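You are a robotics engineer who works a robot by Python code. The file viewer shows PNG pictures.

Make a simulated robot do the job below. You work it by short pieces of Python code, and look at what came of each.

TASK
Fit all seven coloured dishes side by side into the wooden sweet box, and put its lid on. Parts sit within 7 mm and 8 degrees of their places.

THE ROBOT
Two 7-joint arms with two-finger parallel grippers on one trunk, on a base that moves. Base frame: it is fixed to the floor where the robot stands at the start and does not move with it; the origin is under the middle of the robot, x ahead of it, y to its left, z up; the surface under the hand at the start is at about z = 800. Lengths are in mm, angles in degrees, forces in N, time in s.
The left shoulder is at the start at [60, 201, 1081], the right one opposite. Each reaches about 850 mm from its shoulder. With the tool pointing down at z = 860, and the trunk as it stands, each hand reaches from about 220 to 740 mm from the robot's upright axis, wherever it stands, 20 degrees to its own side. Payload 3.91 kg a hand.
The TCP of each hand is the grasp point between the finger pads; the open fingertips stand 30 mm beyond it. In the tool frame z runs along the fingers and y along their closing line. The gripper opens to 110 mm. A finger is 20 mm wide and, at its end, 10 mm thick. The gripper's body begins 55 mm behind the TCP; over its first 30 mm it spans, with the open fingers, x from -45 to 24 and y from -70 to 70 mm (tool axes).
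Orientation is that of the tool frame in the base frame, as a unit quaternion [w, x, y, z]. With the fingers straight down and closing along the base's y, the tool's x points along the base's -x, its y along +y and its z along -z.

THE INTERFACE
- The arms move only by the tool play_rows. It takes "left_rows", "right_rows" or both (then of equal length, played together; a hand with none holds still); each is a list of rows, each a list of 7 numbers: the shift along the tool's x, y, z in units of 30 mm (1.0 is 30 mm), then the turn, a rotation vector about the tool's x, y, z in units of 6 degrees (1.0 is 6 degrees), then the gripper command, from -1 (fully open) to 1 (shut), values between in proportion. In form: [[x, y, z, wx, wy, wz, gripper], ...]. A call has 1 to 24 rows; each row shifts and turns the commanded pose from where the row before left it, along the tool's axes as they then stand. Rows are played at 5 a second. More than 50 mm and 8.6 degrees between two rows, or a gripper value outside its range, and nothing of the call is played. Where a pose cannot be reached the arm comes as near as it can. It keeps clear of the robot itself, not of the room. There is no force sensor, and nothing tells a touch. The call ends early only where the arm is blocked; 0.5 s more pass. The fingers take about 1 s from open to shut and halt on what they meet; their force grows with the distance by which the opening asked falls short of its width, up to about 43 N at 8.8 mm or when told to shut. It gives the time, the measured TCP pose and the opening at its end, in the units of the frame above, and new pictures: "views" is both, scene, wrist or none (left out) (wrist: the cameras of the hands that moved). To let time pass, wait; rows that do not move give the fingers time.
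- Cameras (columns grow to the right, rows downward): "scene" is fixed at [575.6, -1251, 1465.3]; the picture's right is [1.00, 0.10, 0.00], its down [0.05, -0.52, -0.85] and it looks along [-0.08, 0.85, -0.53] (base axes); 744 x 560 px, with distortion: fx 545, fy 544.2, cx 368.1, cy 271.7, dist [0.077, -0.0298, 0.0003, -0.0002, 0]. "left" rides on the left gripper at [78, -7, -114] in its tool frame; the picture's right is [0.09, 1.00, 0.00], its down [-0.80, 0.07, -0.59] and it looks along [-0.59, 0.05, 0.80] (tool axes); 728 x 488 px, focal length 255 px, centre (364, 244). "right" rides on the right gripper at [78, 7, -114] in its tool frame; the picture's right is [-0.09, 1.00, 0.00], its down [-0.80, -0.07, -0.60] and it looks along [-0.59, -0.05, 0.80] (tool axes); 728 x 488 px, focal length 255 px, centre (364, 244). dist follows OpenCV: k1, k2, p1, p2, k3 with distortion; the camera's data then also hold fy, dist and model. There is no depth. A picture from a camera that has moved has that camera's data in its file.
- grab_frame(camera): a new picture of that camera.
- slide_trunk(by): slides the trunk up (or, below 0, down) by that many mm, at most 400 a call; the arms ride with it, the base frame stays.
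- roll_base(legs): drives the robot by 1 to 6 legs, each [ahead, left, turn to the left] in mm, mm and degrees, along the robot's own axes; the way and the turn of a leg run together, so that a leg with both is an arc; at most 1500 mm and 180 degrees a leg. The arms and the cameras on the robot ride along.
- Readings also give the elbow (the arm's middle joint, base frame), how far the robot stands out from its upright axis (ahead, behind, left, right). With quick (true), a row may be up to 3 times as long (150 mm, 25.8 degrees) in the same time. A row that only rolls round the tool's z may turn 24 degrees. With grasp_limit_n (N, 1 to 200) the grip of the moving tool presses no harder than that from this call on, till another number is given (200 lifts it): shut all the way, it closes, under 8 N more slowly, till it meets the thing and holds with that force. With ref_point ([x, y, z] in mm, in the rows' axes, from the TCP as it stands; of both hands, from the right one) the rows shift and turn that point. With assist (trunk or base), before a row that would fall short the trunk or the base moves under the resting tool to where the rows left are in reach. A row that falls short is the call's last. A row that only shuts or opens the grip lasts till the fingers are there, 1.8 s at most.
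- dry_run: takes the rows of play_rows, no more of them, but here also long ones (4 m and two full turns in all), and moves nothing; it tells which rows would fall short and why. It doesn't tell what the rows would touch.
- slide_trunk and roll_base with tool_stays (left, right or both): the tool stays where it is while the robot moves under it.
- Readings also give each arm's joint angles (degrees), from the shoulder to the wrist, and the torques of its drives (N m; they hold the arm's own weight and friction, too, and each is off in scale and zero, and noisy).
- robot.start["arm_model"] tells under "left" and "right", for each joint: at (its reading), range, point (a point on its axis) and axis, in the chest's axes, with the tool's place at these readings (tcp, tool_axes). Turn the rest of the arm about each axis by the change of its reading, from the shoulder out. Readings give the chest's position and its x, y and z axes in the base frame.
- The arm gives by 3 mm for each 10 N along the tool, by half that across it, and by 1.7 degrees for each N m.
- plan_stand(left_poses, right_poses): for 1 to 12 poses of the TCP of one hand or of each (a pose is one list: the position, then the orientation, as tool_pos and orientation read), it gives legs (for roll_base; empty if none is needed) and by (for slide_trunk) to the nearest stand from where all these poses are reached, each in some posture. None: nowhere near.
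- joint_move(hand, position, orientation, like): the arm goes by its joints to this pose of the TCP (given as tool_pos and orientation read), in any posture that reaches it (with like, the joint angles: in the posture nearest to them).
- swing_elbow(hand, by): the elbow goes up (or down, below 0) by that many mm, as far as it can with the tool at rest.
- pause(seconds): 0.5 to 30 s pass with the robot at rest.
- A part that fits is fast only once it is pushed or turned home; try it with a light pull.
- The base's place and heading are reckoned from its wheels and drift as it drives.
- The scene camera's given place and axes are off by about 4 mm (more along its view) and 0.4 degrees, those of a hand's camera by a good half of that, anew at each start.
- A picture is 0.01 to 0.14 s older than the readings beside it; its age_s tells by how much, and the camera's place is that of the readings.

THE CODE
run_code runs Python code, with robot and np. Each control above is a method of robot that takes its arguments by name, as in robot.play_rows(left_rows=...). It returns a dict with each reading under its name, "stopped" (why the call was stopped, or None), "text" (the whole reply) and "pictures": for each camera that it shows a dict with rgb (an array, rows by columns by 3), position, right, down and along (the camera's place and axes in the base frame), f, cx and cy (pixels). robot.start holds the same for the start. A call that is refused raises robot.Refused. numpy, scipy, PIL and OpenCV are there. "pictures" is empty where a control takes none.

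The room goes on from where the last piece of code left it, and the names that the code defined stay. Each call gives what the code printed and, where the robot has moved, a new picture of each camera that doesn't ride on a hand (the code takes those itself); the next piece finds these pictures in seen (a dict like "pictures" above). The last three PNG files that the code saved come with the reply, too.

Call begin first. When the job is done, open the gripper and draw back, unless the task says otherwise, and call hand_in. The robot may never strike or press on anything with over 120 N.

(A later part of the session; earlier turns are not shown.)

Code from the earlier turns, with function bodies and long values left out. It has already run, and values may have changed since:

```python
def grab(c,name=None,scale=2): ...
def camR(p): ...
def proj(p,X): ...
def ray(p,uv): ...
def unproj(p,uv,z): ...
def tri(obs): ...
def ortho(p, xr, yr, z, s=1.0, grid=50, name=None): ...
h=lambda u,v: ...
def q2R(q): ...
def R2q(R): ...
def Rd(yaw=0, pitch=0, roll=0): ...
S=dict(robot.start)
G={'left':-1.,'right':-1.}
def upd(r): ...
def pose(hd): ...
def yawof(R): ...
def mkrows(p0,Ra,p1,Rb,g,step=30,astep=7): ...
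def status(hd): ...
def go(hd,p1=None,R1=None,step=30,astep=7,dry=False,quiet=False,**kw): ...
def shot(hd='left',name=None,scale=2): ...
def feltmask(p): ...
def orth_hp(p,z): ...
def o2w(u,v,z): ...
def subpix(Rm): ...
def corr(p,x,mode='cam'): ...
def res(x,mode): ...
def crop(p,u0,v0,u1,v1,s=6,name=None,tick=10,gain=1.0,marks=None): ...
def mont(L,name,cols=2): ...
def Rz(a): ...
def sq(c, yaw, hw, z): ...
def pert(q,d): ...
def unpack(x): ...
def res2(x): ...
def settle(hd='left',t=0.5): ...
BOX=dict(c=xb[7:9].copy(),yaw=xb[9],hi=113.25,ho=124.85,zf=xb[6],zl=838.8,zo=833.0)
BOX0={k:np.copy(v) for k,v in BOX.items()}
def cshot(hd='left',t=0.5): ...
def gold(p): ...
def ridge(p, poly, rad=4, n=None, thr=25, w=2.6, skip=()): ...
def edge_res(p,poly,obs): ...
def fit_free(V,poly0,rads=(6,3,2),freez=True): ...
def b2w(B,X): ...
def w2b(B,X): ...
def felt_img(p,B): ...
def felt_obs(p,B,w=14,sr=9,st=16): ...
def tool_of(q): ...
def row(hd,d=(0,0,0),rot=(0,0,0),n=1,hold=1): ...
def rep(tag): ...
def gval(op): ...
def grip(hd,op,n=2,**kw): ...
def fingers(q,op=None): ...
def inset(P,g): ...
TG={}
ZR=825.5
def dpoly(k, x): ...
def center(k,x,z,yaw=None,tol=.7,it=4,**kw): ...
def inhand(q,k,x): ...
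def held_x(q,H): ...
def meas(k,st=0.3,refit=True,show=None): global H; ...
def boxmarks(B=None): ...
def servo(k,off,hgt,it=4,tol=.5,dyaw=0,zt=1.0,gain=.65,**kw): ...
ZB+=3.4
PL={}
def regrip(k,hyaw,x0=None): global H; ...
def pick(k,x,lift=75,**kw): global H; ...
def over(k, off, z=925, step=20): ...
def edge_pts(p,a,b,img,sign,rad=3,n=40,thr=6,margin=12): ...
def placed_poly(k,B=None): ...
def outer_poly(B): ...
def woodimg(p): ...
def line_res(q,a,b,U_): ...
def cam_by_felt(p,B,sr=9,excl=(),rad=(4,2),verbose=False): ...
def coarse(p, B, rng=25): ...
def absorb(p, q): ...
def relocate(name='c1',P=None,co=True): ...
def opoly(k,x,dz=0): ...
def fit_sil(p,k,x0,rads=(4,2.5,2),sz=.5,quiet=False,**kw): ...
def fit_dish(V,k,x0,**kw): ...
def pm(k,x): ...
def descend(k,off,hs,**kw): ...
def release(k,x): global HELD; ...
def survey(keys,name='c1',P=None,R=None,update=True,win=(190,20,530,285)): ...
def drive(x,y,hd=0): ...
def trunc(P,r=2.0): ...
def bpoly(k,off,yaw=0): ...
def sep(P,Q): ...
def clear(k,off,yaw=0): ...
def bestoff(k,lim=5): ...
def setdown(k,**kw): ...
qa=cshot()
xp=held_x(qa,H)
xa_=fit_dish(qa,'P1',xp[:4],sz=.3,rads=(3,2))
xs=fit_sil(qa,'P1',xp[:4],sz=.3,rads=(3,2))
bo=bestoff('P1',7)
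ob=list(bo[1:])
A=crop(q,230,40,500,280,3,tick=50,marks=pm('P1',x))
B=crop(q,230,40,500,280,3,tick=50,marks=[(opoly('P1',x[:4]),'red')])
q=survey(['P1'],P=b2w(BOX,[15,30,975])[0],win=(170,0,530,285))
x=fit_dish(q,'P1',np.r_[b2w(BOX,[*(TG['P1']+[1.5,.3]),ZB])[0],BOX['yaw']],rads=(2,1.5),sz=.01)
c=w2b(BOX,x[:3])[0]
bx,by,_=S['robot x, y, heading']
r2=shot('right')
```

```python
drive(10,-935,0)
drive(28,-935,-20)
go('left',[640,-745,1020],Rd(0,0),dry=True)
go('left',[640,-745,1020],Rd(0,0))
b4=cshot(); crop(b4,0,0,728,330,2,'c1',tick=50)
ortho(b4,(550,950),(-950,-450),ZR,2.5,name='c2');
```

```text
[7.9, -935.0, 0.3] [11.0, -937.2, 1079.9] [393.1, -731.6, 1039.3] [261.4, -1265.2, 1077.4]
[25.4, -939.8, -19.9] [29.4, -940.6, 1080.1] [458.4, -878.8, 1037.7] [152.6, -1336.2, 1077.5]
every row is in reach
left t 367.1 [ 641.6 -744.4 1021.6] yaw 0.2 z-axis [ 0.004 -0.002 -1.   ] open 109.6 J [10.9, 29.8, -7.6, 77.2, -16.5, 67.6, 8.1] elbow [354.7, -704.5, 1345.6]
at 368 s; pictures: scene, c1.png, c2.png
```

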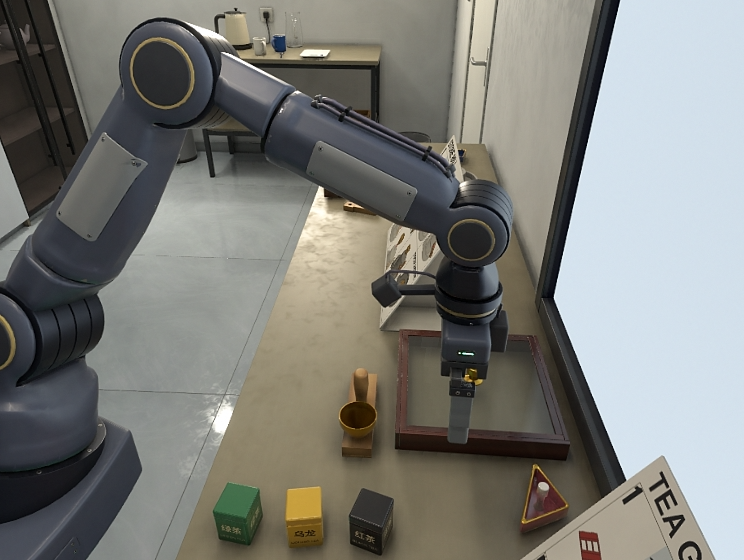

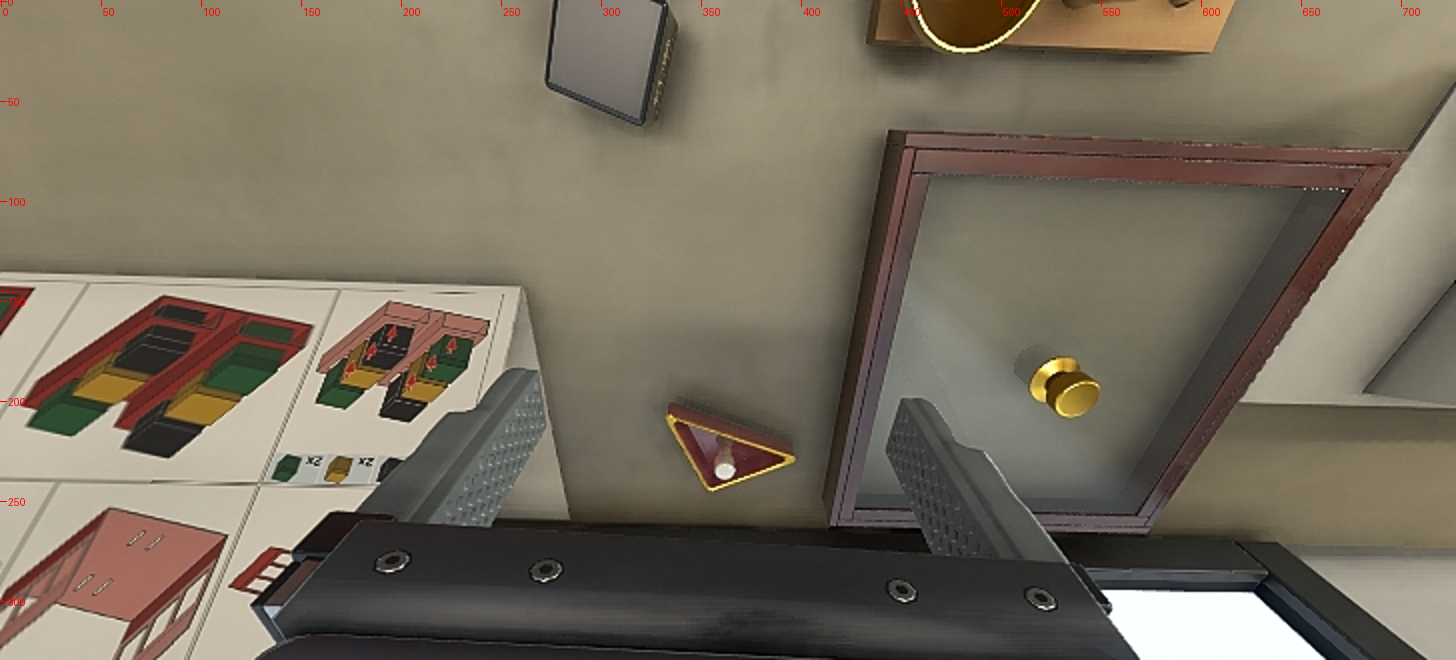

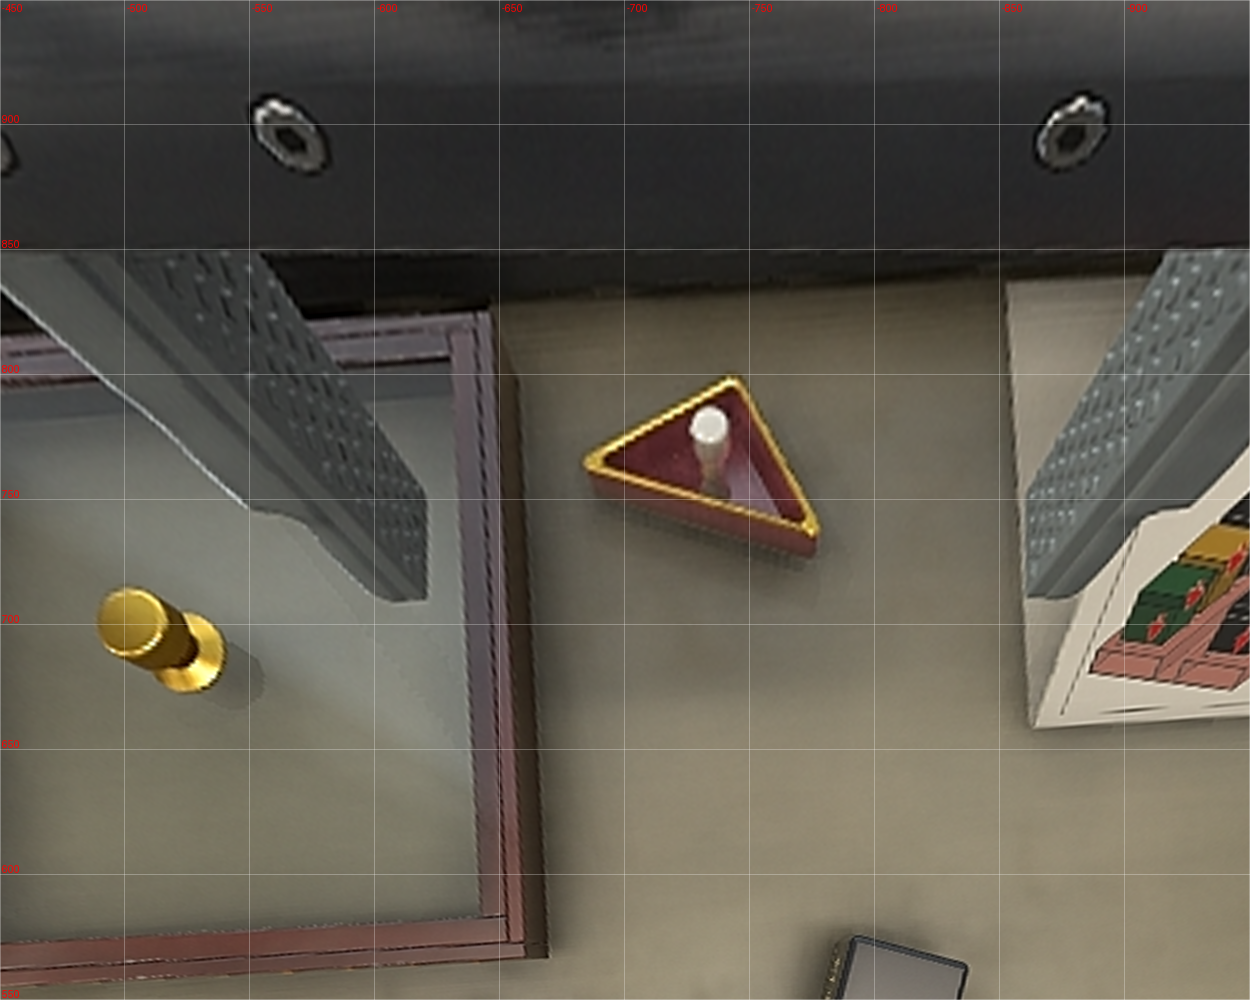

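```python
x2=fit_dish(b4,'P2',[766,-735,ZR,-16],rads=(4,3,2),sz=.05)
G['left']=gval(34)
go('left',[x2[0],x2[1],900],Rd(-3),dry=True)
go('left',[745,-735,960],Rd(-3),step=20,quiet=True)
go('left',[x2[0]-2,x2[1],900],Rd(-3),step=15)
q=cshot(); x2=fit_dish(q,'P2',[x2[0],x2[1],ZR,x2[3]],rads=(4,3,2),sz=.05)
crop(q,130,40,600,300,3,'c1',tick=50,marks=[(dpoly('P2',x2),'red')])
```

```text
P2 fit [ 766.38 -734.76  825.5   -16.39] n/edge [[23, 32, 23]] mad 0.14
every row is in reach
left t 371.2 [ 766.8 -736.5  901.6] yaw -3.2 z-axis [ 0.     0.002 -1.   ] open 34.3 J [19.0, 61.2, -6.1, 39.2, -14.0, 72.7, -1.7] elbow [466.7, -727.8, 1197.4]
P2 fit [ 765.92 -734.21  825.5   -16.6 ] n/edge [[22, 33, 23]] mad 0.23
at 372 s; pictures: scene, c1.png
```

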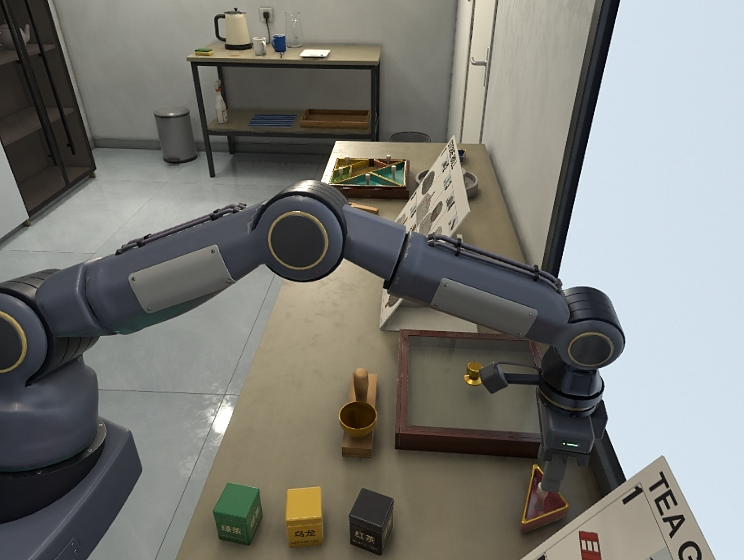

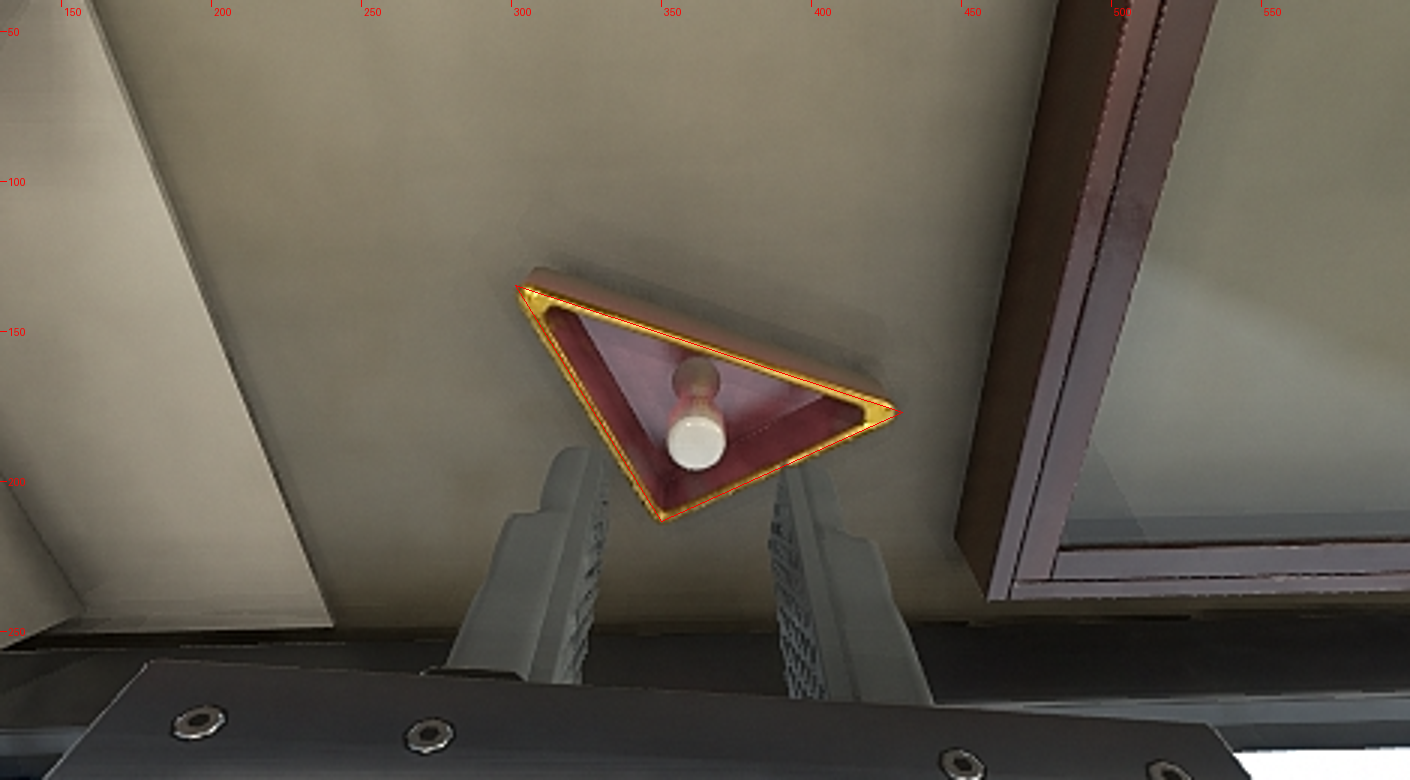

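```python
ZR=825.0
x2=pick('P2',x2,lift=75,sz=.05); HELD='P2'
go('left',[680,-735,1010],Rd(-3),step=20,quiet=True)
go('left',[440,-850,1020],Rd(-10),step=20)
```

```text
pick [ 765.8 -734.2  825.   -16.4] err [ -0.1   0.9 -39.8] tilt [-0.11  0.04]
pick [ 766.1 -734.5  825.   -16.4] err [ 0.2  0.  -0.3] tilt [-0.07  0.07]
opening 12.7
P2 fit [ 766.59 -733.37  825.    -16.52] n/edge [[13, 33, 15]] mad 0.14
H [-0.6  0.4 37. ]
slip [-0.01  0.27 -0.04  0.1 ] tilt [ 0.03 -0.04]
left t 378.7 [ 766.5 -734.3  935.8] yaw -3.0 z-axis [ 0.     0.002 -1.   ] open 12.7 J [17.9, 58.8, -6.4, 37.6, -13.7, 76.6, -1.8] elbow [459.6, -727.7, 1215.2]
left t 383.9 [ 440.2 -851.3 1020.9] yaw -9.6 z-axis [ 0.002 -0.004 -1.   ] open 12.7 J [-8.1, 8.3, -2.7, 119.1, -23.5, 56.8, 29.2] elbow [238.9, -686.0, 1398.4]
at 384 s; pictures: scene, m.png
```

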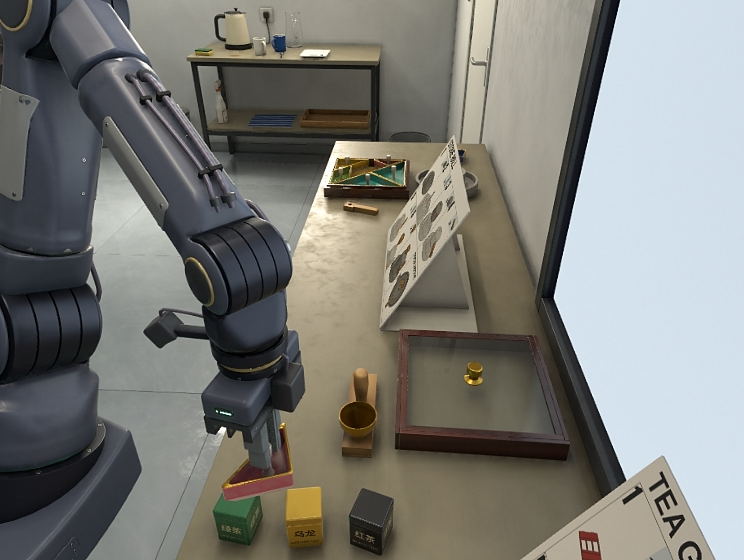

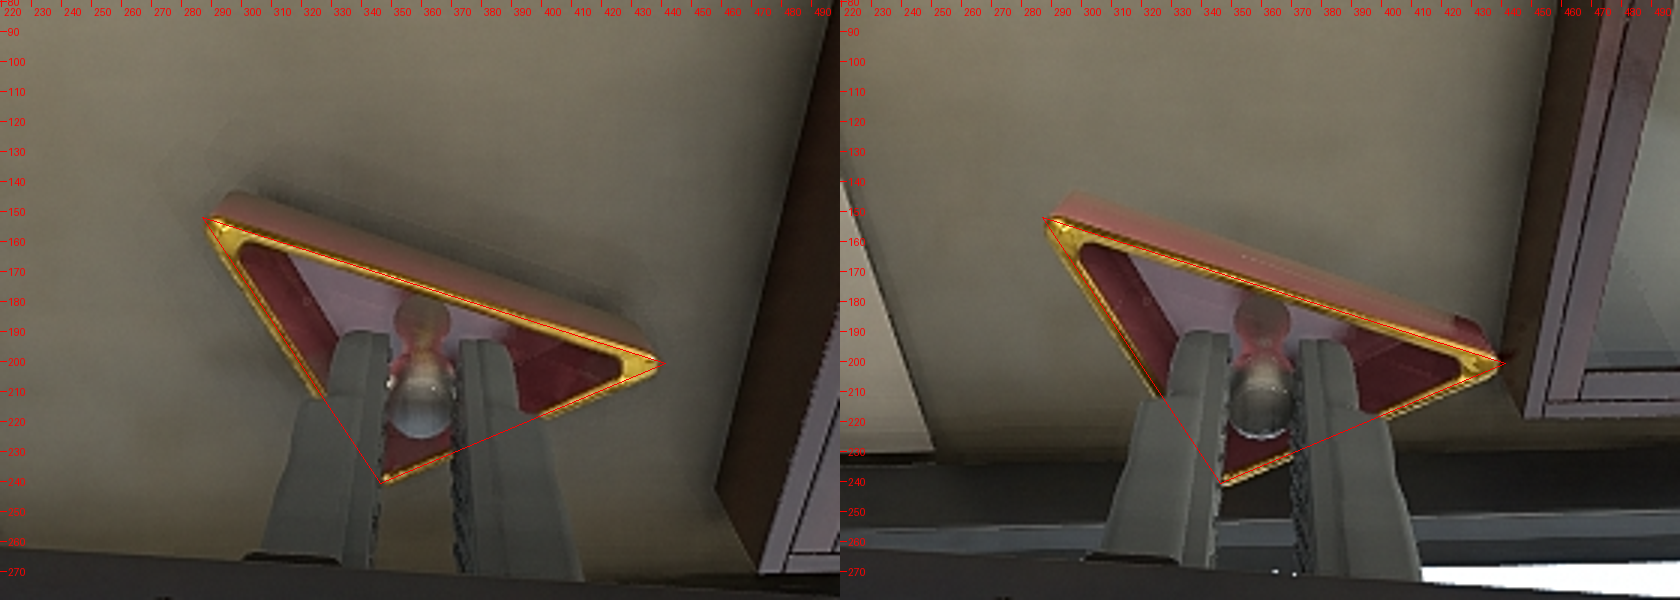

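```python
drive(0,-935,0)
drive(-5,-400,0)
drive(-5,130,0)
def refind(rng=24):
    p=cshot(); b=coarse(p,BOX,rng=rng); print(b)
    BOX['c']=BOX['c']+b[1:3]; BOX['yaw']=BOX['yaw']+b[3]
    for i in range(3):
        q,d,n=cam_by_felt(p,BOX,verbose=True); absorb(p,q); print(d.round(2))
    print(BOX['c'],BOX['yaw'])
    crop(p,100,0,630,300,3,'c1',tick=50,marks=boxmarks()+[(placed_poly(j),'magenta') for j in PL])
    return p
over('P2',[20,0],z=990)
p=refind()
```

```text
[3.6, -943.6, -0.4] [4.1, -941.1, 1079.3] [360.6, -718.8, 1019.5] [250.0, -1271.7, 1078.8]
[-11.2, -380.9, -0.2] [-8.3, -381.5, 1079.6] [348.7, -159.0, 1021.0] [240.3, -712.1, 1077.3]
[-4.6, 135.2, 0.8] [-6.8, 133.3, 1079.0] [345.5, 361.2, 1020.0] [246.9, -192.1, 1077.4]
left t 393.0 [388.  379.1 991.9] yaw 16.0 z-axis [ 0.002 -0.002 -1.   ] open 12.7 J [-5.0, 16.9, -5.3, 113.1, -23.6, 52.3, 30.1] elbow [143.8, 439.6, 1388.7]
(np.float32(0.52642095), np.float64(-9.0), np.float64(-3.0), np.float64(0.0))
felt 68 edges [(0, 36, np.float64(-0.11)), (1, 18, np.float64(0.4)), (2, 34, np.float64(0.02))] rims [11, 34, 28, 27, 14]
[ 1.01 -0.59 -0.01  0.11 -0.09 -0.59]
felt 68 edges [(0, 36, np.float64(-0.1)), (1, 18, np.float64(0.41)), (2, 34, np.float64(0.01))] rims [11, 34, 27, 27, 14]
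[-0.41 -0.7   0.    0.13 -0.08 -0.01]
felt 68 edges [(0, 36, np.float64(-0.1)), (1, 18, np.float64(0.4)), (2, 34, np.float64(0.01))] rims [11, 34, 27, 27, 14]
[-0.4  -0.69 -0.    0.13 -0.08 -0.  ]
[395.53759652 378.46884181] 3.2465917610506603
at 394 s; pictures: scene, c1.png
```

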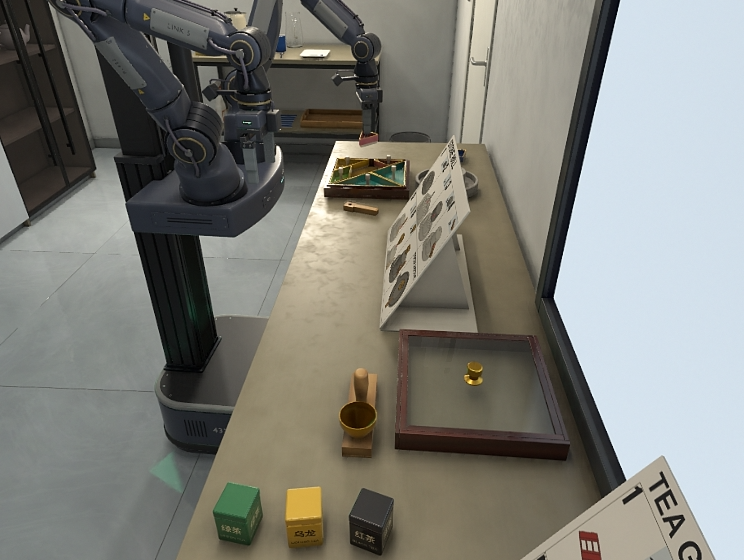

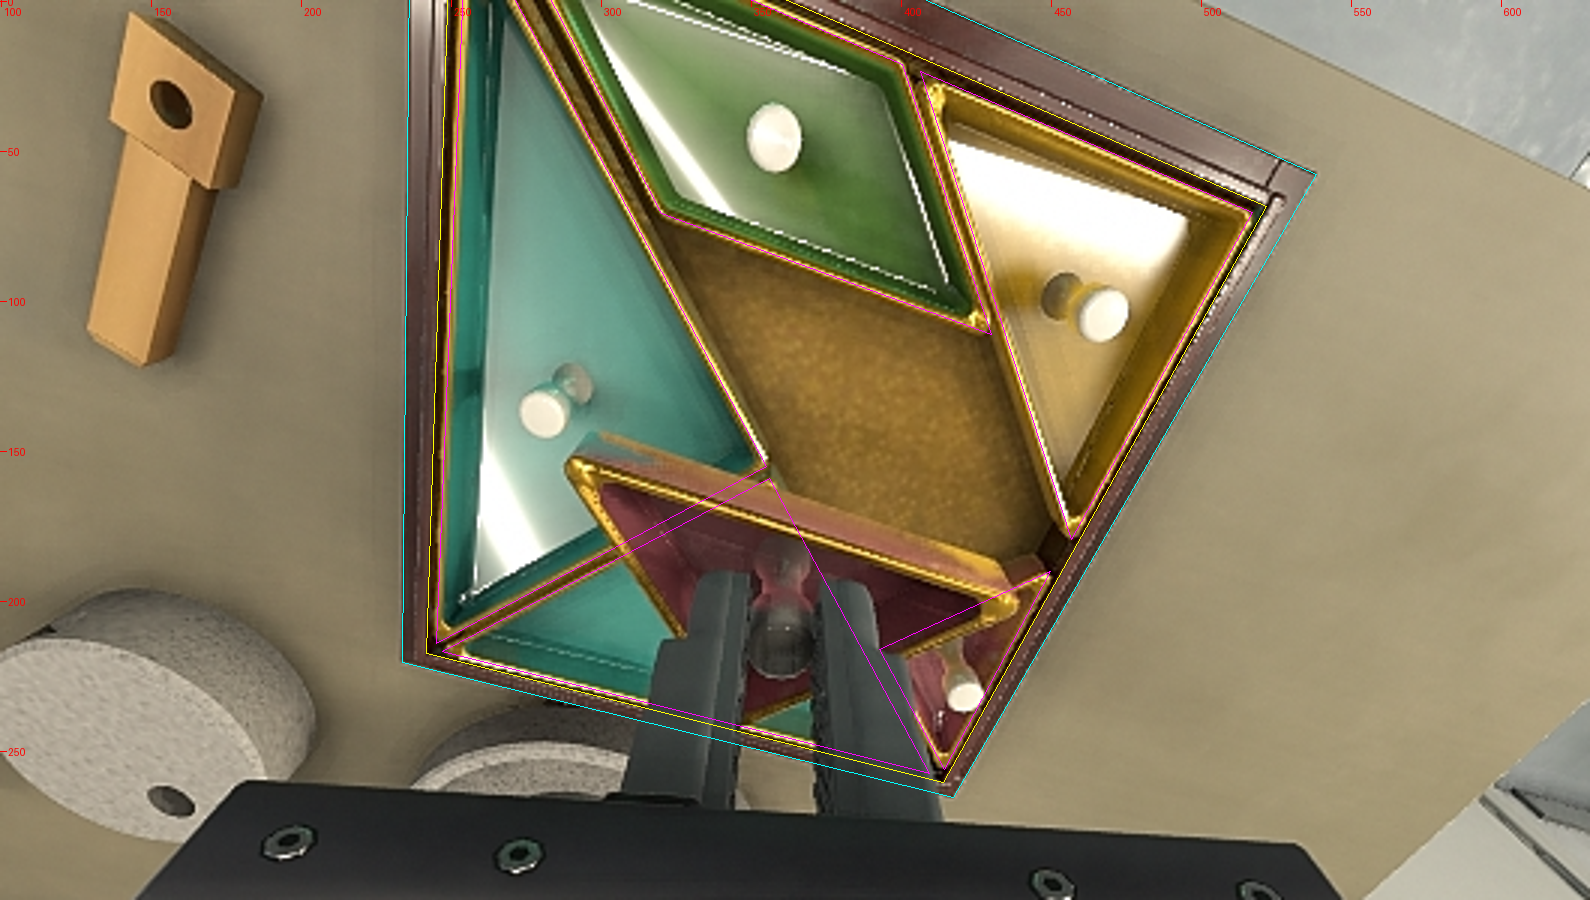

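```python
bo=bestoff('P2',8); print(bo,clear('P2',bo[1:]),clear('P2',(-1.2,-1.5))); ob=list(bo[1:])
over('P2',ob,z=925)
q,x=servo('P2',ob,32,it=3,refit=False,tol=.8)
A=crop(q,230,40,500,280,3,tick=50,marks=pm('P2',x))
q,x,ok=descend('P2',ob,[27,23,19,11,3],refit=False)
B=crop(q,230,40,500,280,3,tick=50,marks=[(opoly('P2',x[:4]),'red')]); mont([A,B],'m')
```

```text
(5.08, np.float64(4.75), np.float64(8.0)) {'A': 6.16, 'G': 7.14, 'Y': 5.08, 'B': 5.23} {'A': 6.79, 'G': 1.19, 'Y': 7.57, 'B': 2.72}
left t 394.8 [362.5 384.3 924.3] yaw 17.0 z-axis [-0.002 -0.002 -1.   ] open 12.7 J [-2.6, 22.5, -8.6, 121.3, -27.8, 37.8, 33.3] elbow [177.4, 436.9, 1378.4]
P2 nfelt 1 dcam [ 0.2 -0.1  0.2 -0.  -0.1 -0.1] | dish-target [5.89 8.51]  above floor 50.5  yaw 0.14 tilt [-0.26 -0.1 ] | slip [0. 0. 0. 0.]
P2 nfelt 1 dcam [ 0.1  0.3  0.5 -0.1 -0.  -0.1] | dish-target [4.38 8.25]  above floor 32.2  yaw -0.37 tilt [-0.26 -0.02] | slip [0. 0. 0. 0.]
P2 nfelt 1 dcam [-0.4  0.7  1.2 -0.1 -0.  -0.1] | dish-target [3.98 8.81]  above floor 31.6  yaw 0.14 tilt [-0.24  0.01] | slip [0. 0. 0. 0.]
P2 nfelt 2 dcam [-0.2 -0.1  0.2 -0.1 -0.  -0.1] | dish-target [4.91 7.59]  above floor 31.8  yaw 0.12 tilt [-0.23  0.02] | slip [0. 0. 0. 0.]
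P2 nfelt 2 dcam [-0.2 -0.1  0.2 -0.1 -0.  -0.1] | dish-target [4.92 7.6 ]  above floor 31.9  yaw 0.13 tilt [-0.23  0.03] | slip [0. 0. 0. 0.]
P2 nfelt 2 dcam [-0.6  0.4 -0.6 -0.1  0.  -0.1] | dish-target [4.65 7.09]  above floor 27.4  yaw 0.13 tilt [-0.26  0.02] | slip [0. 0. 0. 0.]
P2 nfelt 2 dcam [ 1.   1.1  0.5 -0.1  0.  -0.1] | dish-target [5.47 8.59]  above floor 23.2  yaw 0.13 tilt [-0.25  0.03] | slip [0. 0. 0. 0.]
P2 nfelt 2 dcam [-0.1  0.2  0.9 -0.1 -0.  -0.1] | dish-target [5.08 7.57]  above floor 18.9  yaw 0.12 tilt [-0.23  0.01] | slip [0. 0. 0. 0.]
P2 nfelt 2 dcam [-0.2 -0.3  0.7 -0.   0.  -0.2] | dish-target [4.85 7.58]  above floor 11.4  yaw 0.11 tilt [-0.19 -0.01] | slip [0. 0. 0. 0.]
P2 nfelt 3 dcam [ 0.2  0.5  0.7 -0.2  0.1 -0.1] | dish-target [6.41 8.61]  above floor 2.7  yaw 0.12 tilt [-0.36  0.07] | slip [0. 0. 0. 0.]
at 407 s; pictures: scene, m.png
```

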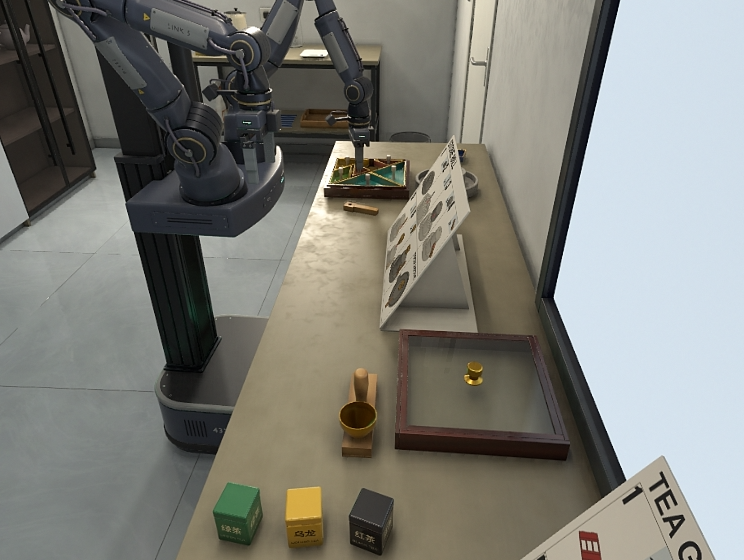

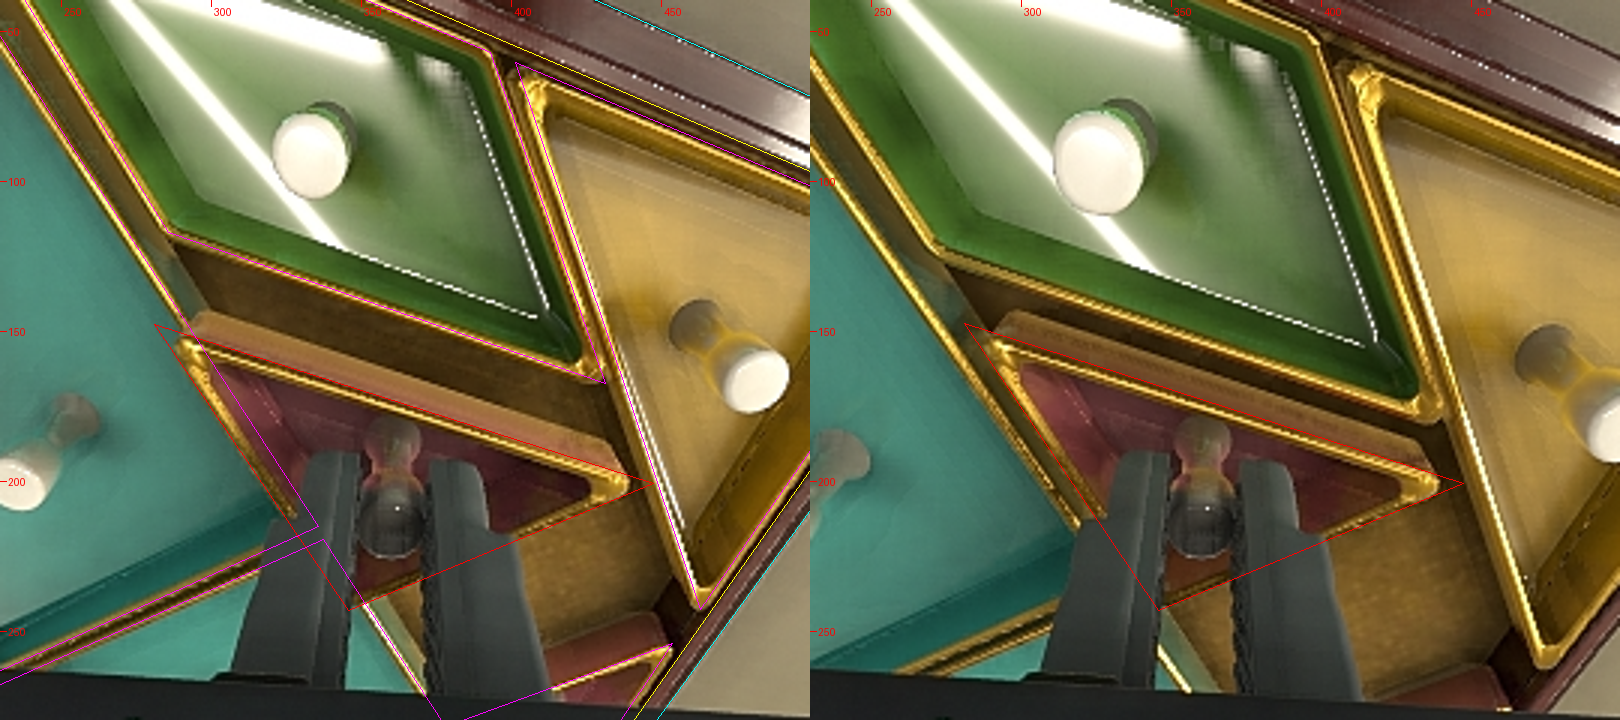

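```python
q,x=servo('P2',[-.8,-1.5],1.5,it=3,tol=.5,refit=False)
q,x=setdown('P2',refit=False)
release('P2',x); G['left']=-1
def survey(keys,name='c1',P=None,R=None,update=True,win=(190,20,530,285),marks=True):
    go('left',b2w(BOX,[-15,0,985])[0] if P is None else P,Rd(BOX['yaw'],6) if R is None else R,quiet=True)
    p=cshot(); q,d,n=cam_by_felt(p,BOX,excl=keys if len(keys)<4 else (),verbose=True); print(d.round(2))
    for k in keys:
        x0=np.r_[b2w(BOX,PL[k][:3])[0],BOX['yaw']+PL[k][3]]
        x=fit_dish(q,k,x0,rads=(2.5,2,1.5),sz=.01,quiet=True); c=w2b(BOX,x[:3])[0]
        if update: PL[k]=np.r_[c[:2],ZB,x[3]-BOX['yaw']]
        print(k,'off',(c[:2]-TG[k]).round(2),'yaw %.2f'%(x[3]-BOX['yaw']))
    crop(q,*win,4,name,tick=50,marks=[(placed_poly(k),'red') for k in keys] if marks else None)
    return q
q=survey(['P2','P1'],P=b2w(BOX,[5,10,975])[0],win=(190,0,540,285))
bo=bestoff('S',4); print(bo,clear('S',bo[1:]))
```

```text
P2 nfelt 4 dcam [ 0.2  0.7  0.7 -0.3  0.1 -0.1] | dish-target [6.44 8.67]  above floor 2.7  yaw 0.13 tilt [-0.41  0.1 ] | slip [0. 0. 0. 0.]
P2 nfelt 6 dcam [ 0.6  1.8  0.2 -0.3  0.2 -0.1] | dish-target [-1.17 -0.28]  above floor 1.0  yaw 0.12 tilt [-0.45  0.19] | slip [0. 0. 0. 0.]
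P2 nfelt 10 dcam [ 1.2  1.3  0.1 -0.3  0.1 -0.1] | dish-target [-0.2  -0.38]  above floor 2.3  yaw -0.36 tilt [-0.48  0.24] | slip [0. 0. 0. 0.]
P2 nfelt 9 dcam [ 0.4  0.2  0.5 -0.2  0.1 -0.1] | dish-target [-1.27 -1.77]  above floor 1.5  yaw 0.14 tilt [ 0.16 -0.15] | slip [0. 0. 0. 0.]
P2 nfelt 7 dcam [ 0.4  0.2  0.5 -0.2  0.1 -0.1] | dish-target [-1.26 -1.73]  above floor 1.5  yaw 0.15 tilt [ 0.15 -0.15] | slip [0. 0. 0. 0.]
P2 nfelt 8 dcam [ 1.3  0.6  0.5 -0.1  0.1 -0.1] | dish-target [-1.31 -2.08]  above floor 0.5  yaw 0.16 tilt [ 0.05 -0.16] | slip [0. 0. 0. 0.]
P2 nfelt 7 dcam [ 1.   0.2 -0.1 -0.1  0.1 -0.1] | dish-target [-1.43 -1.97]  above floor 0.2  yaw 0.17 tilt [-0.  -0.2] | slip [0. 0. 0. 0.]
opening 30.0
felt 46 edges [(0, 25, np.float64(-0.03)), (1, 11, np.float64(0.1)), (2, 29, np.float64(-0.02))] rims [27, 49, 23, 25]
[-0.58  0.11 -0.5   0.01 -0.06 -0.15]
P2 off [-1.51 -2.02] yaw 0.27
P1 off [0.63 0.85] yaw 0.16
(2.93, np.float64(-1.0), np.float64(-1.0)) {'+y': 2.97, 'A': 3.86, 'G': 3.36, 'Y': 2.99, 'B': 2.93, 'P1': 4.53, 'P2': 3.17}
at 419 s; pictures: scene, c1.png
```

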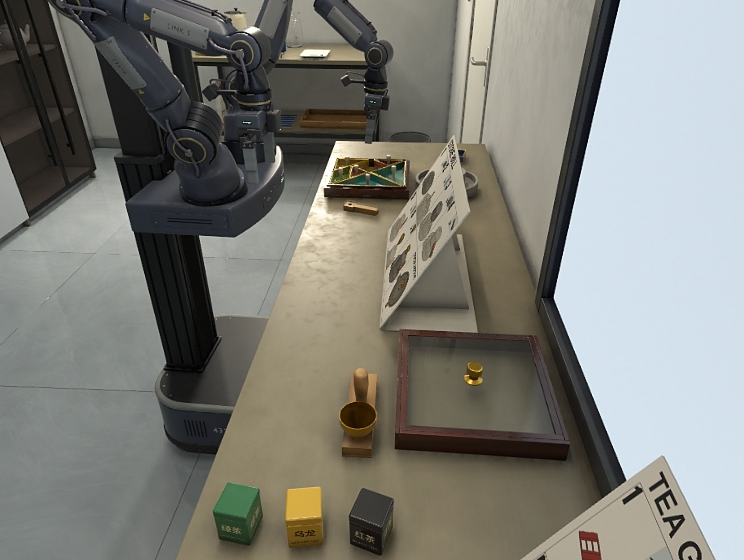

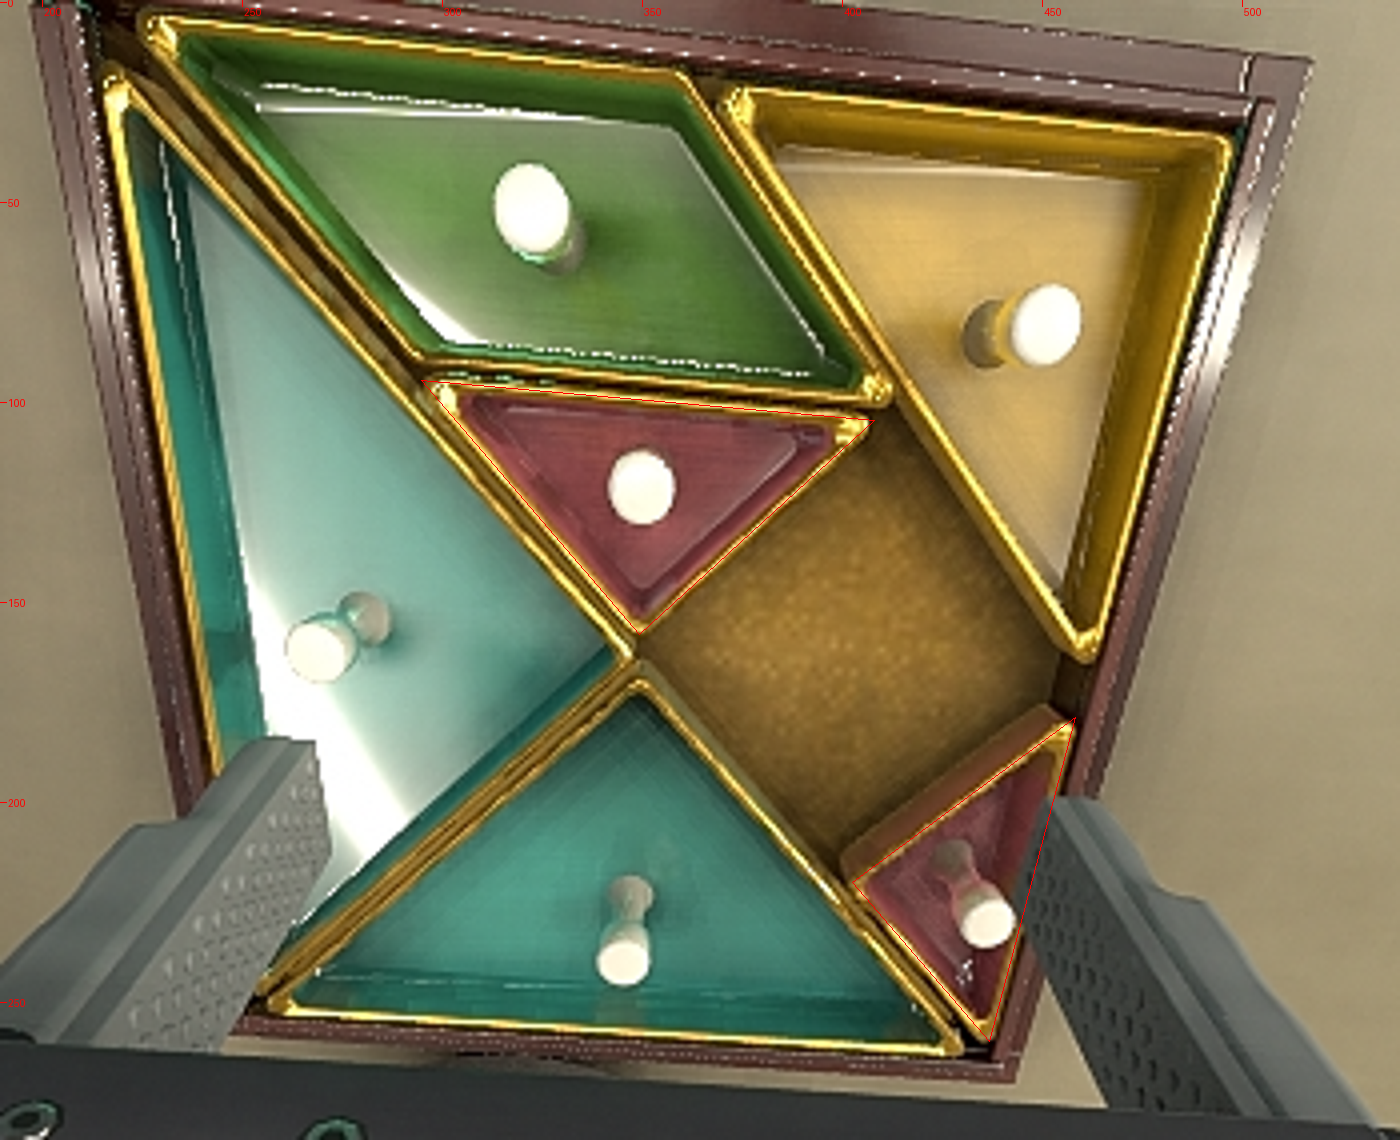

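```python
def true2odo(X): # start frame -> present odometry frame, by way of the box
    return b2w(BOX,w2b(BOX0,X))[0]
def drive_true(x,y,hd=0):
    c=true2odo([x,y,0]); drive(c[0],c[1],hd+BOX['yaw']-float(BOX0['yaw']))
go('left',b2w(BOX,[0,10,1010])[0],Rd(0),quiet=True)
drive_true(22,345)
c=true2odo([688,607,0]); print(c)
go('left',[c[0]-50,c[1],960],Rd(0),dry=True)
go('left',[c[0]-50,c[1],960],Rd(0))
s1=cshot(); crop(s1,0,0,728,330,2,'c1',tick=50); ortho(s1,(550,850),(450,800),ZR,3,name='c2');
```

```text
[-3.7, 343.5, 1.2] [-4.0, 343.4, 1079.1] [395.2, 603.8, 1009.6] [253.3, 22.2, 1077.7]
[657.06194057 625.1205129    0.        ]
every row is in reach
left t 423.9 [609.2 626.  959. ] yaw 0.3 z-axis [ 0.004  0.    -1.   ] open 109.8 J [2.4, 51.6, -2.1, 58.5, -19.6, 69.5, 2.0] elbow [314.7, 633.8, 1274.5]
at 424 s; pictures: scene, c1.png, c2.png
```

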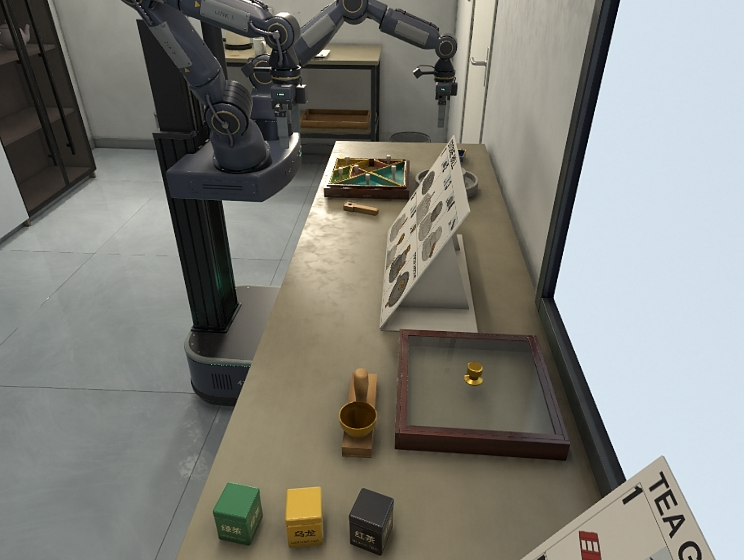

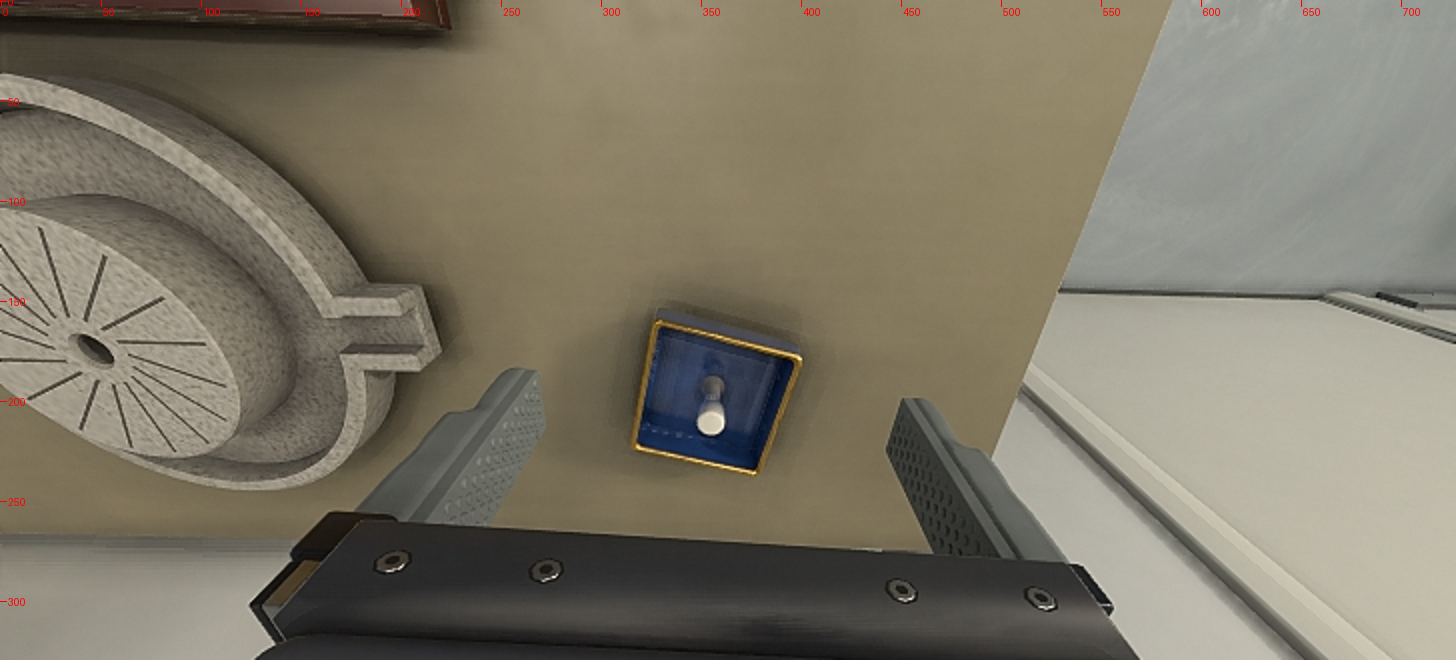

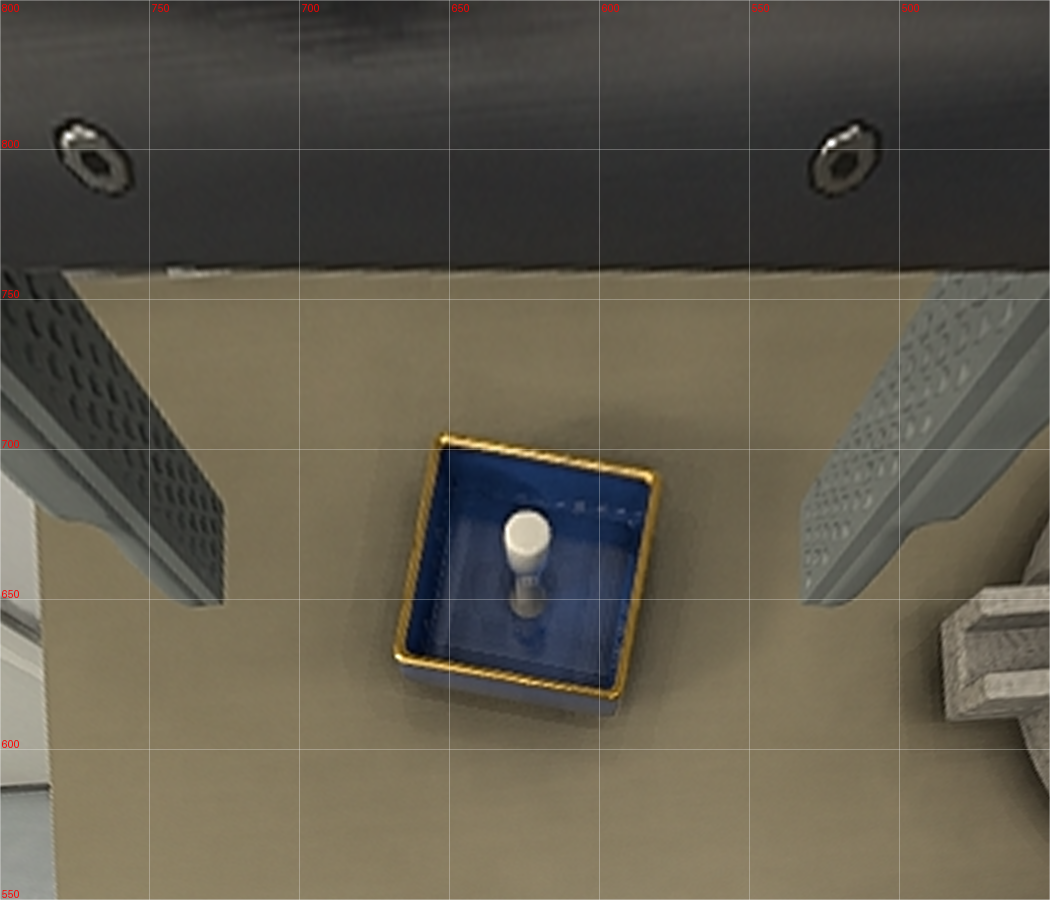

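```python
x3=fit_dish(s1,'S',[661,623.5,ZR,-55],rads=(4,3,2),sz=.05)
G['left']=gval(34)
go('left',[x3[0],x3[1],900],Rd(-10),step=15)
x3=pick('S',x3,lift=75,sz=.05); HELD='S'
go('left',[520,600,970],Rd(10),step=20,astep=6,quiet=True)
over('S',[10,0],z=980)
p=refind(12)
```

```text
S fit [661.05 624.12 825.   -55.15] n/edge [[24, 24, 24, 24]] mad 0.15
left t 426.2 [661.4 624.4 901.9] yaw -10.1 z-axis [ 0.  0. -1.] open 54.2 J [4.6, 67.1, -0.2, 38.6, -20.7, 73.6, -10.5] elbow [359.1, 620.6, 1195.7]
pick [660.8 624.8 825.  -55.1] err [ -0.1  -0.5 -41.1] tilt [-0.01 -0.13]
pick [660.1 625.5 825.  -55.1] err [ 0.9  1.4 -0.4] tilt [ 0.02 -0.16]
pick [659.4 624.8 825.  -55. ] err [1.1 0.8 0.3] tilt [-0.01 -0.23]
pick [660.2 623.6 825.  -55.1] err [-0.2 -0.8 -0.3] tilt [ 0.02 -0.16]
opening 13.1
S fit [660.48 624.81 825.01 -54.95] n/edge [[24, 7, 24, 24]] mad 0.15
H [-0.1  0.2 36.9]
slip [-0.26  0.08  1.17 -0.12] tilt [0.01 0.04]
left t 436.5 [659.2 624.7 935.5] yaw -10.1 z-axis [-0.004  0.    -1.   ] open 13.1 J [3.5, 64.6, -0.5, 37.4, -20.1, 77.6, -10.9] elbow [355.2, 618.9, 1209.7]
left t 441.3 [402.4 433.8 979.5] yaw 48.1 z-axis [-0.004 -0.002 -1.   ] open 13.1 J [-32.5, 31.0, -11.7, 107.9, -16.2, 50.5, 80.0] elbow [199.7, 562.6, 1383.6]
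(np.float32(0.3688759), np.float64(1.5), np.float64(-1.5), np.float64(0.75))
felt 2 edges [(0, 11, np.float64(0.09)), (1, 15, np.float64(0.04)), (2, 11, np.float64(0.04)), (3, 23, np.float64(0.01))] rims [18, 14, 21, 12, 0, 37]
[ 0.46 -2.86  0.56 -0.03  0.08  0.68]
felt 3 edges [(0, 11, np.float64(0.06)), (1, 16, np.float64(0.08)), (2, 11, np.float64(0.03)), (3, 23, np.float64(-0.02))] rims [18, 15, 21, 12, 0, 37]
[ 0.27  0.22  0.53 -0.04  0.06  0.01]
felt 3 edges [(0, 11, np.float64(0.06)), (1, 16, np.float64(0.08)), (2, 11, np.float64(0.03)), (3, 23, np.float64(-0.02))] rims [18, 15, 21, 12, 0, 37]
[ 0.3   0.23  0.53 -0.05  0.06 -0.  ]
[397.09648132 379.47145642] 3.314027587001413
at 442 s; pictures: scene, m.png, c1.png
```

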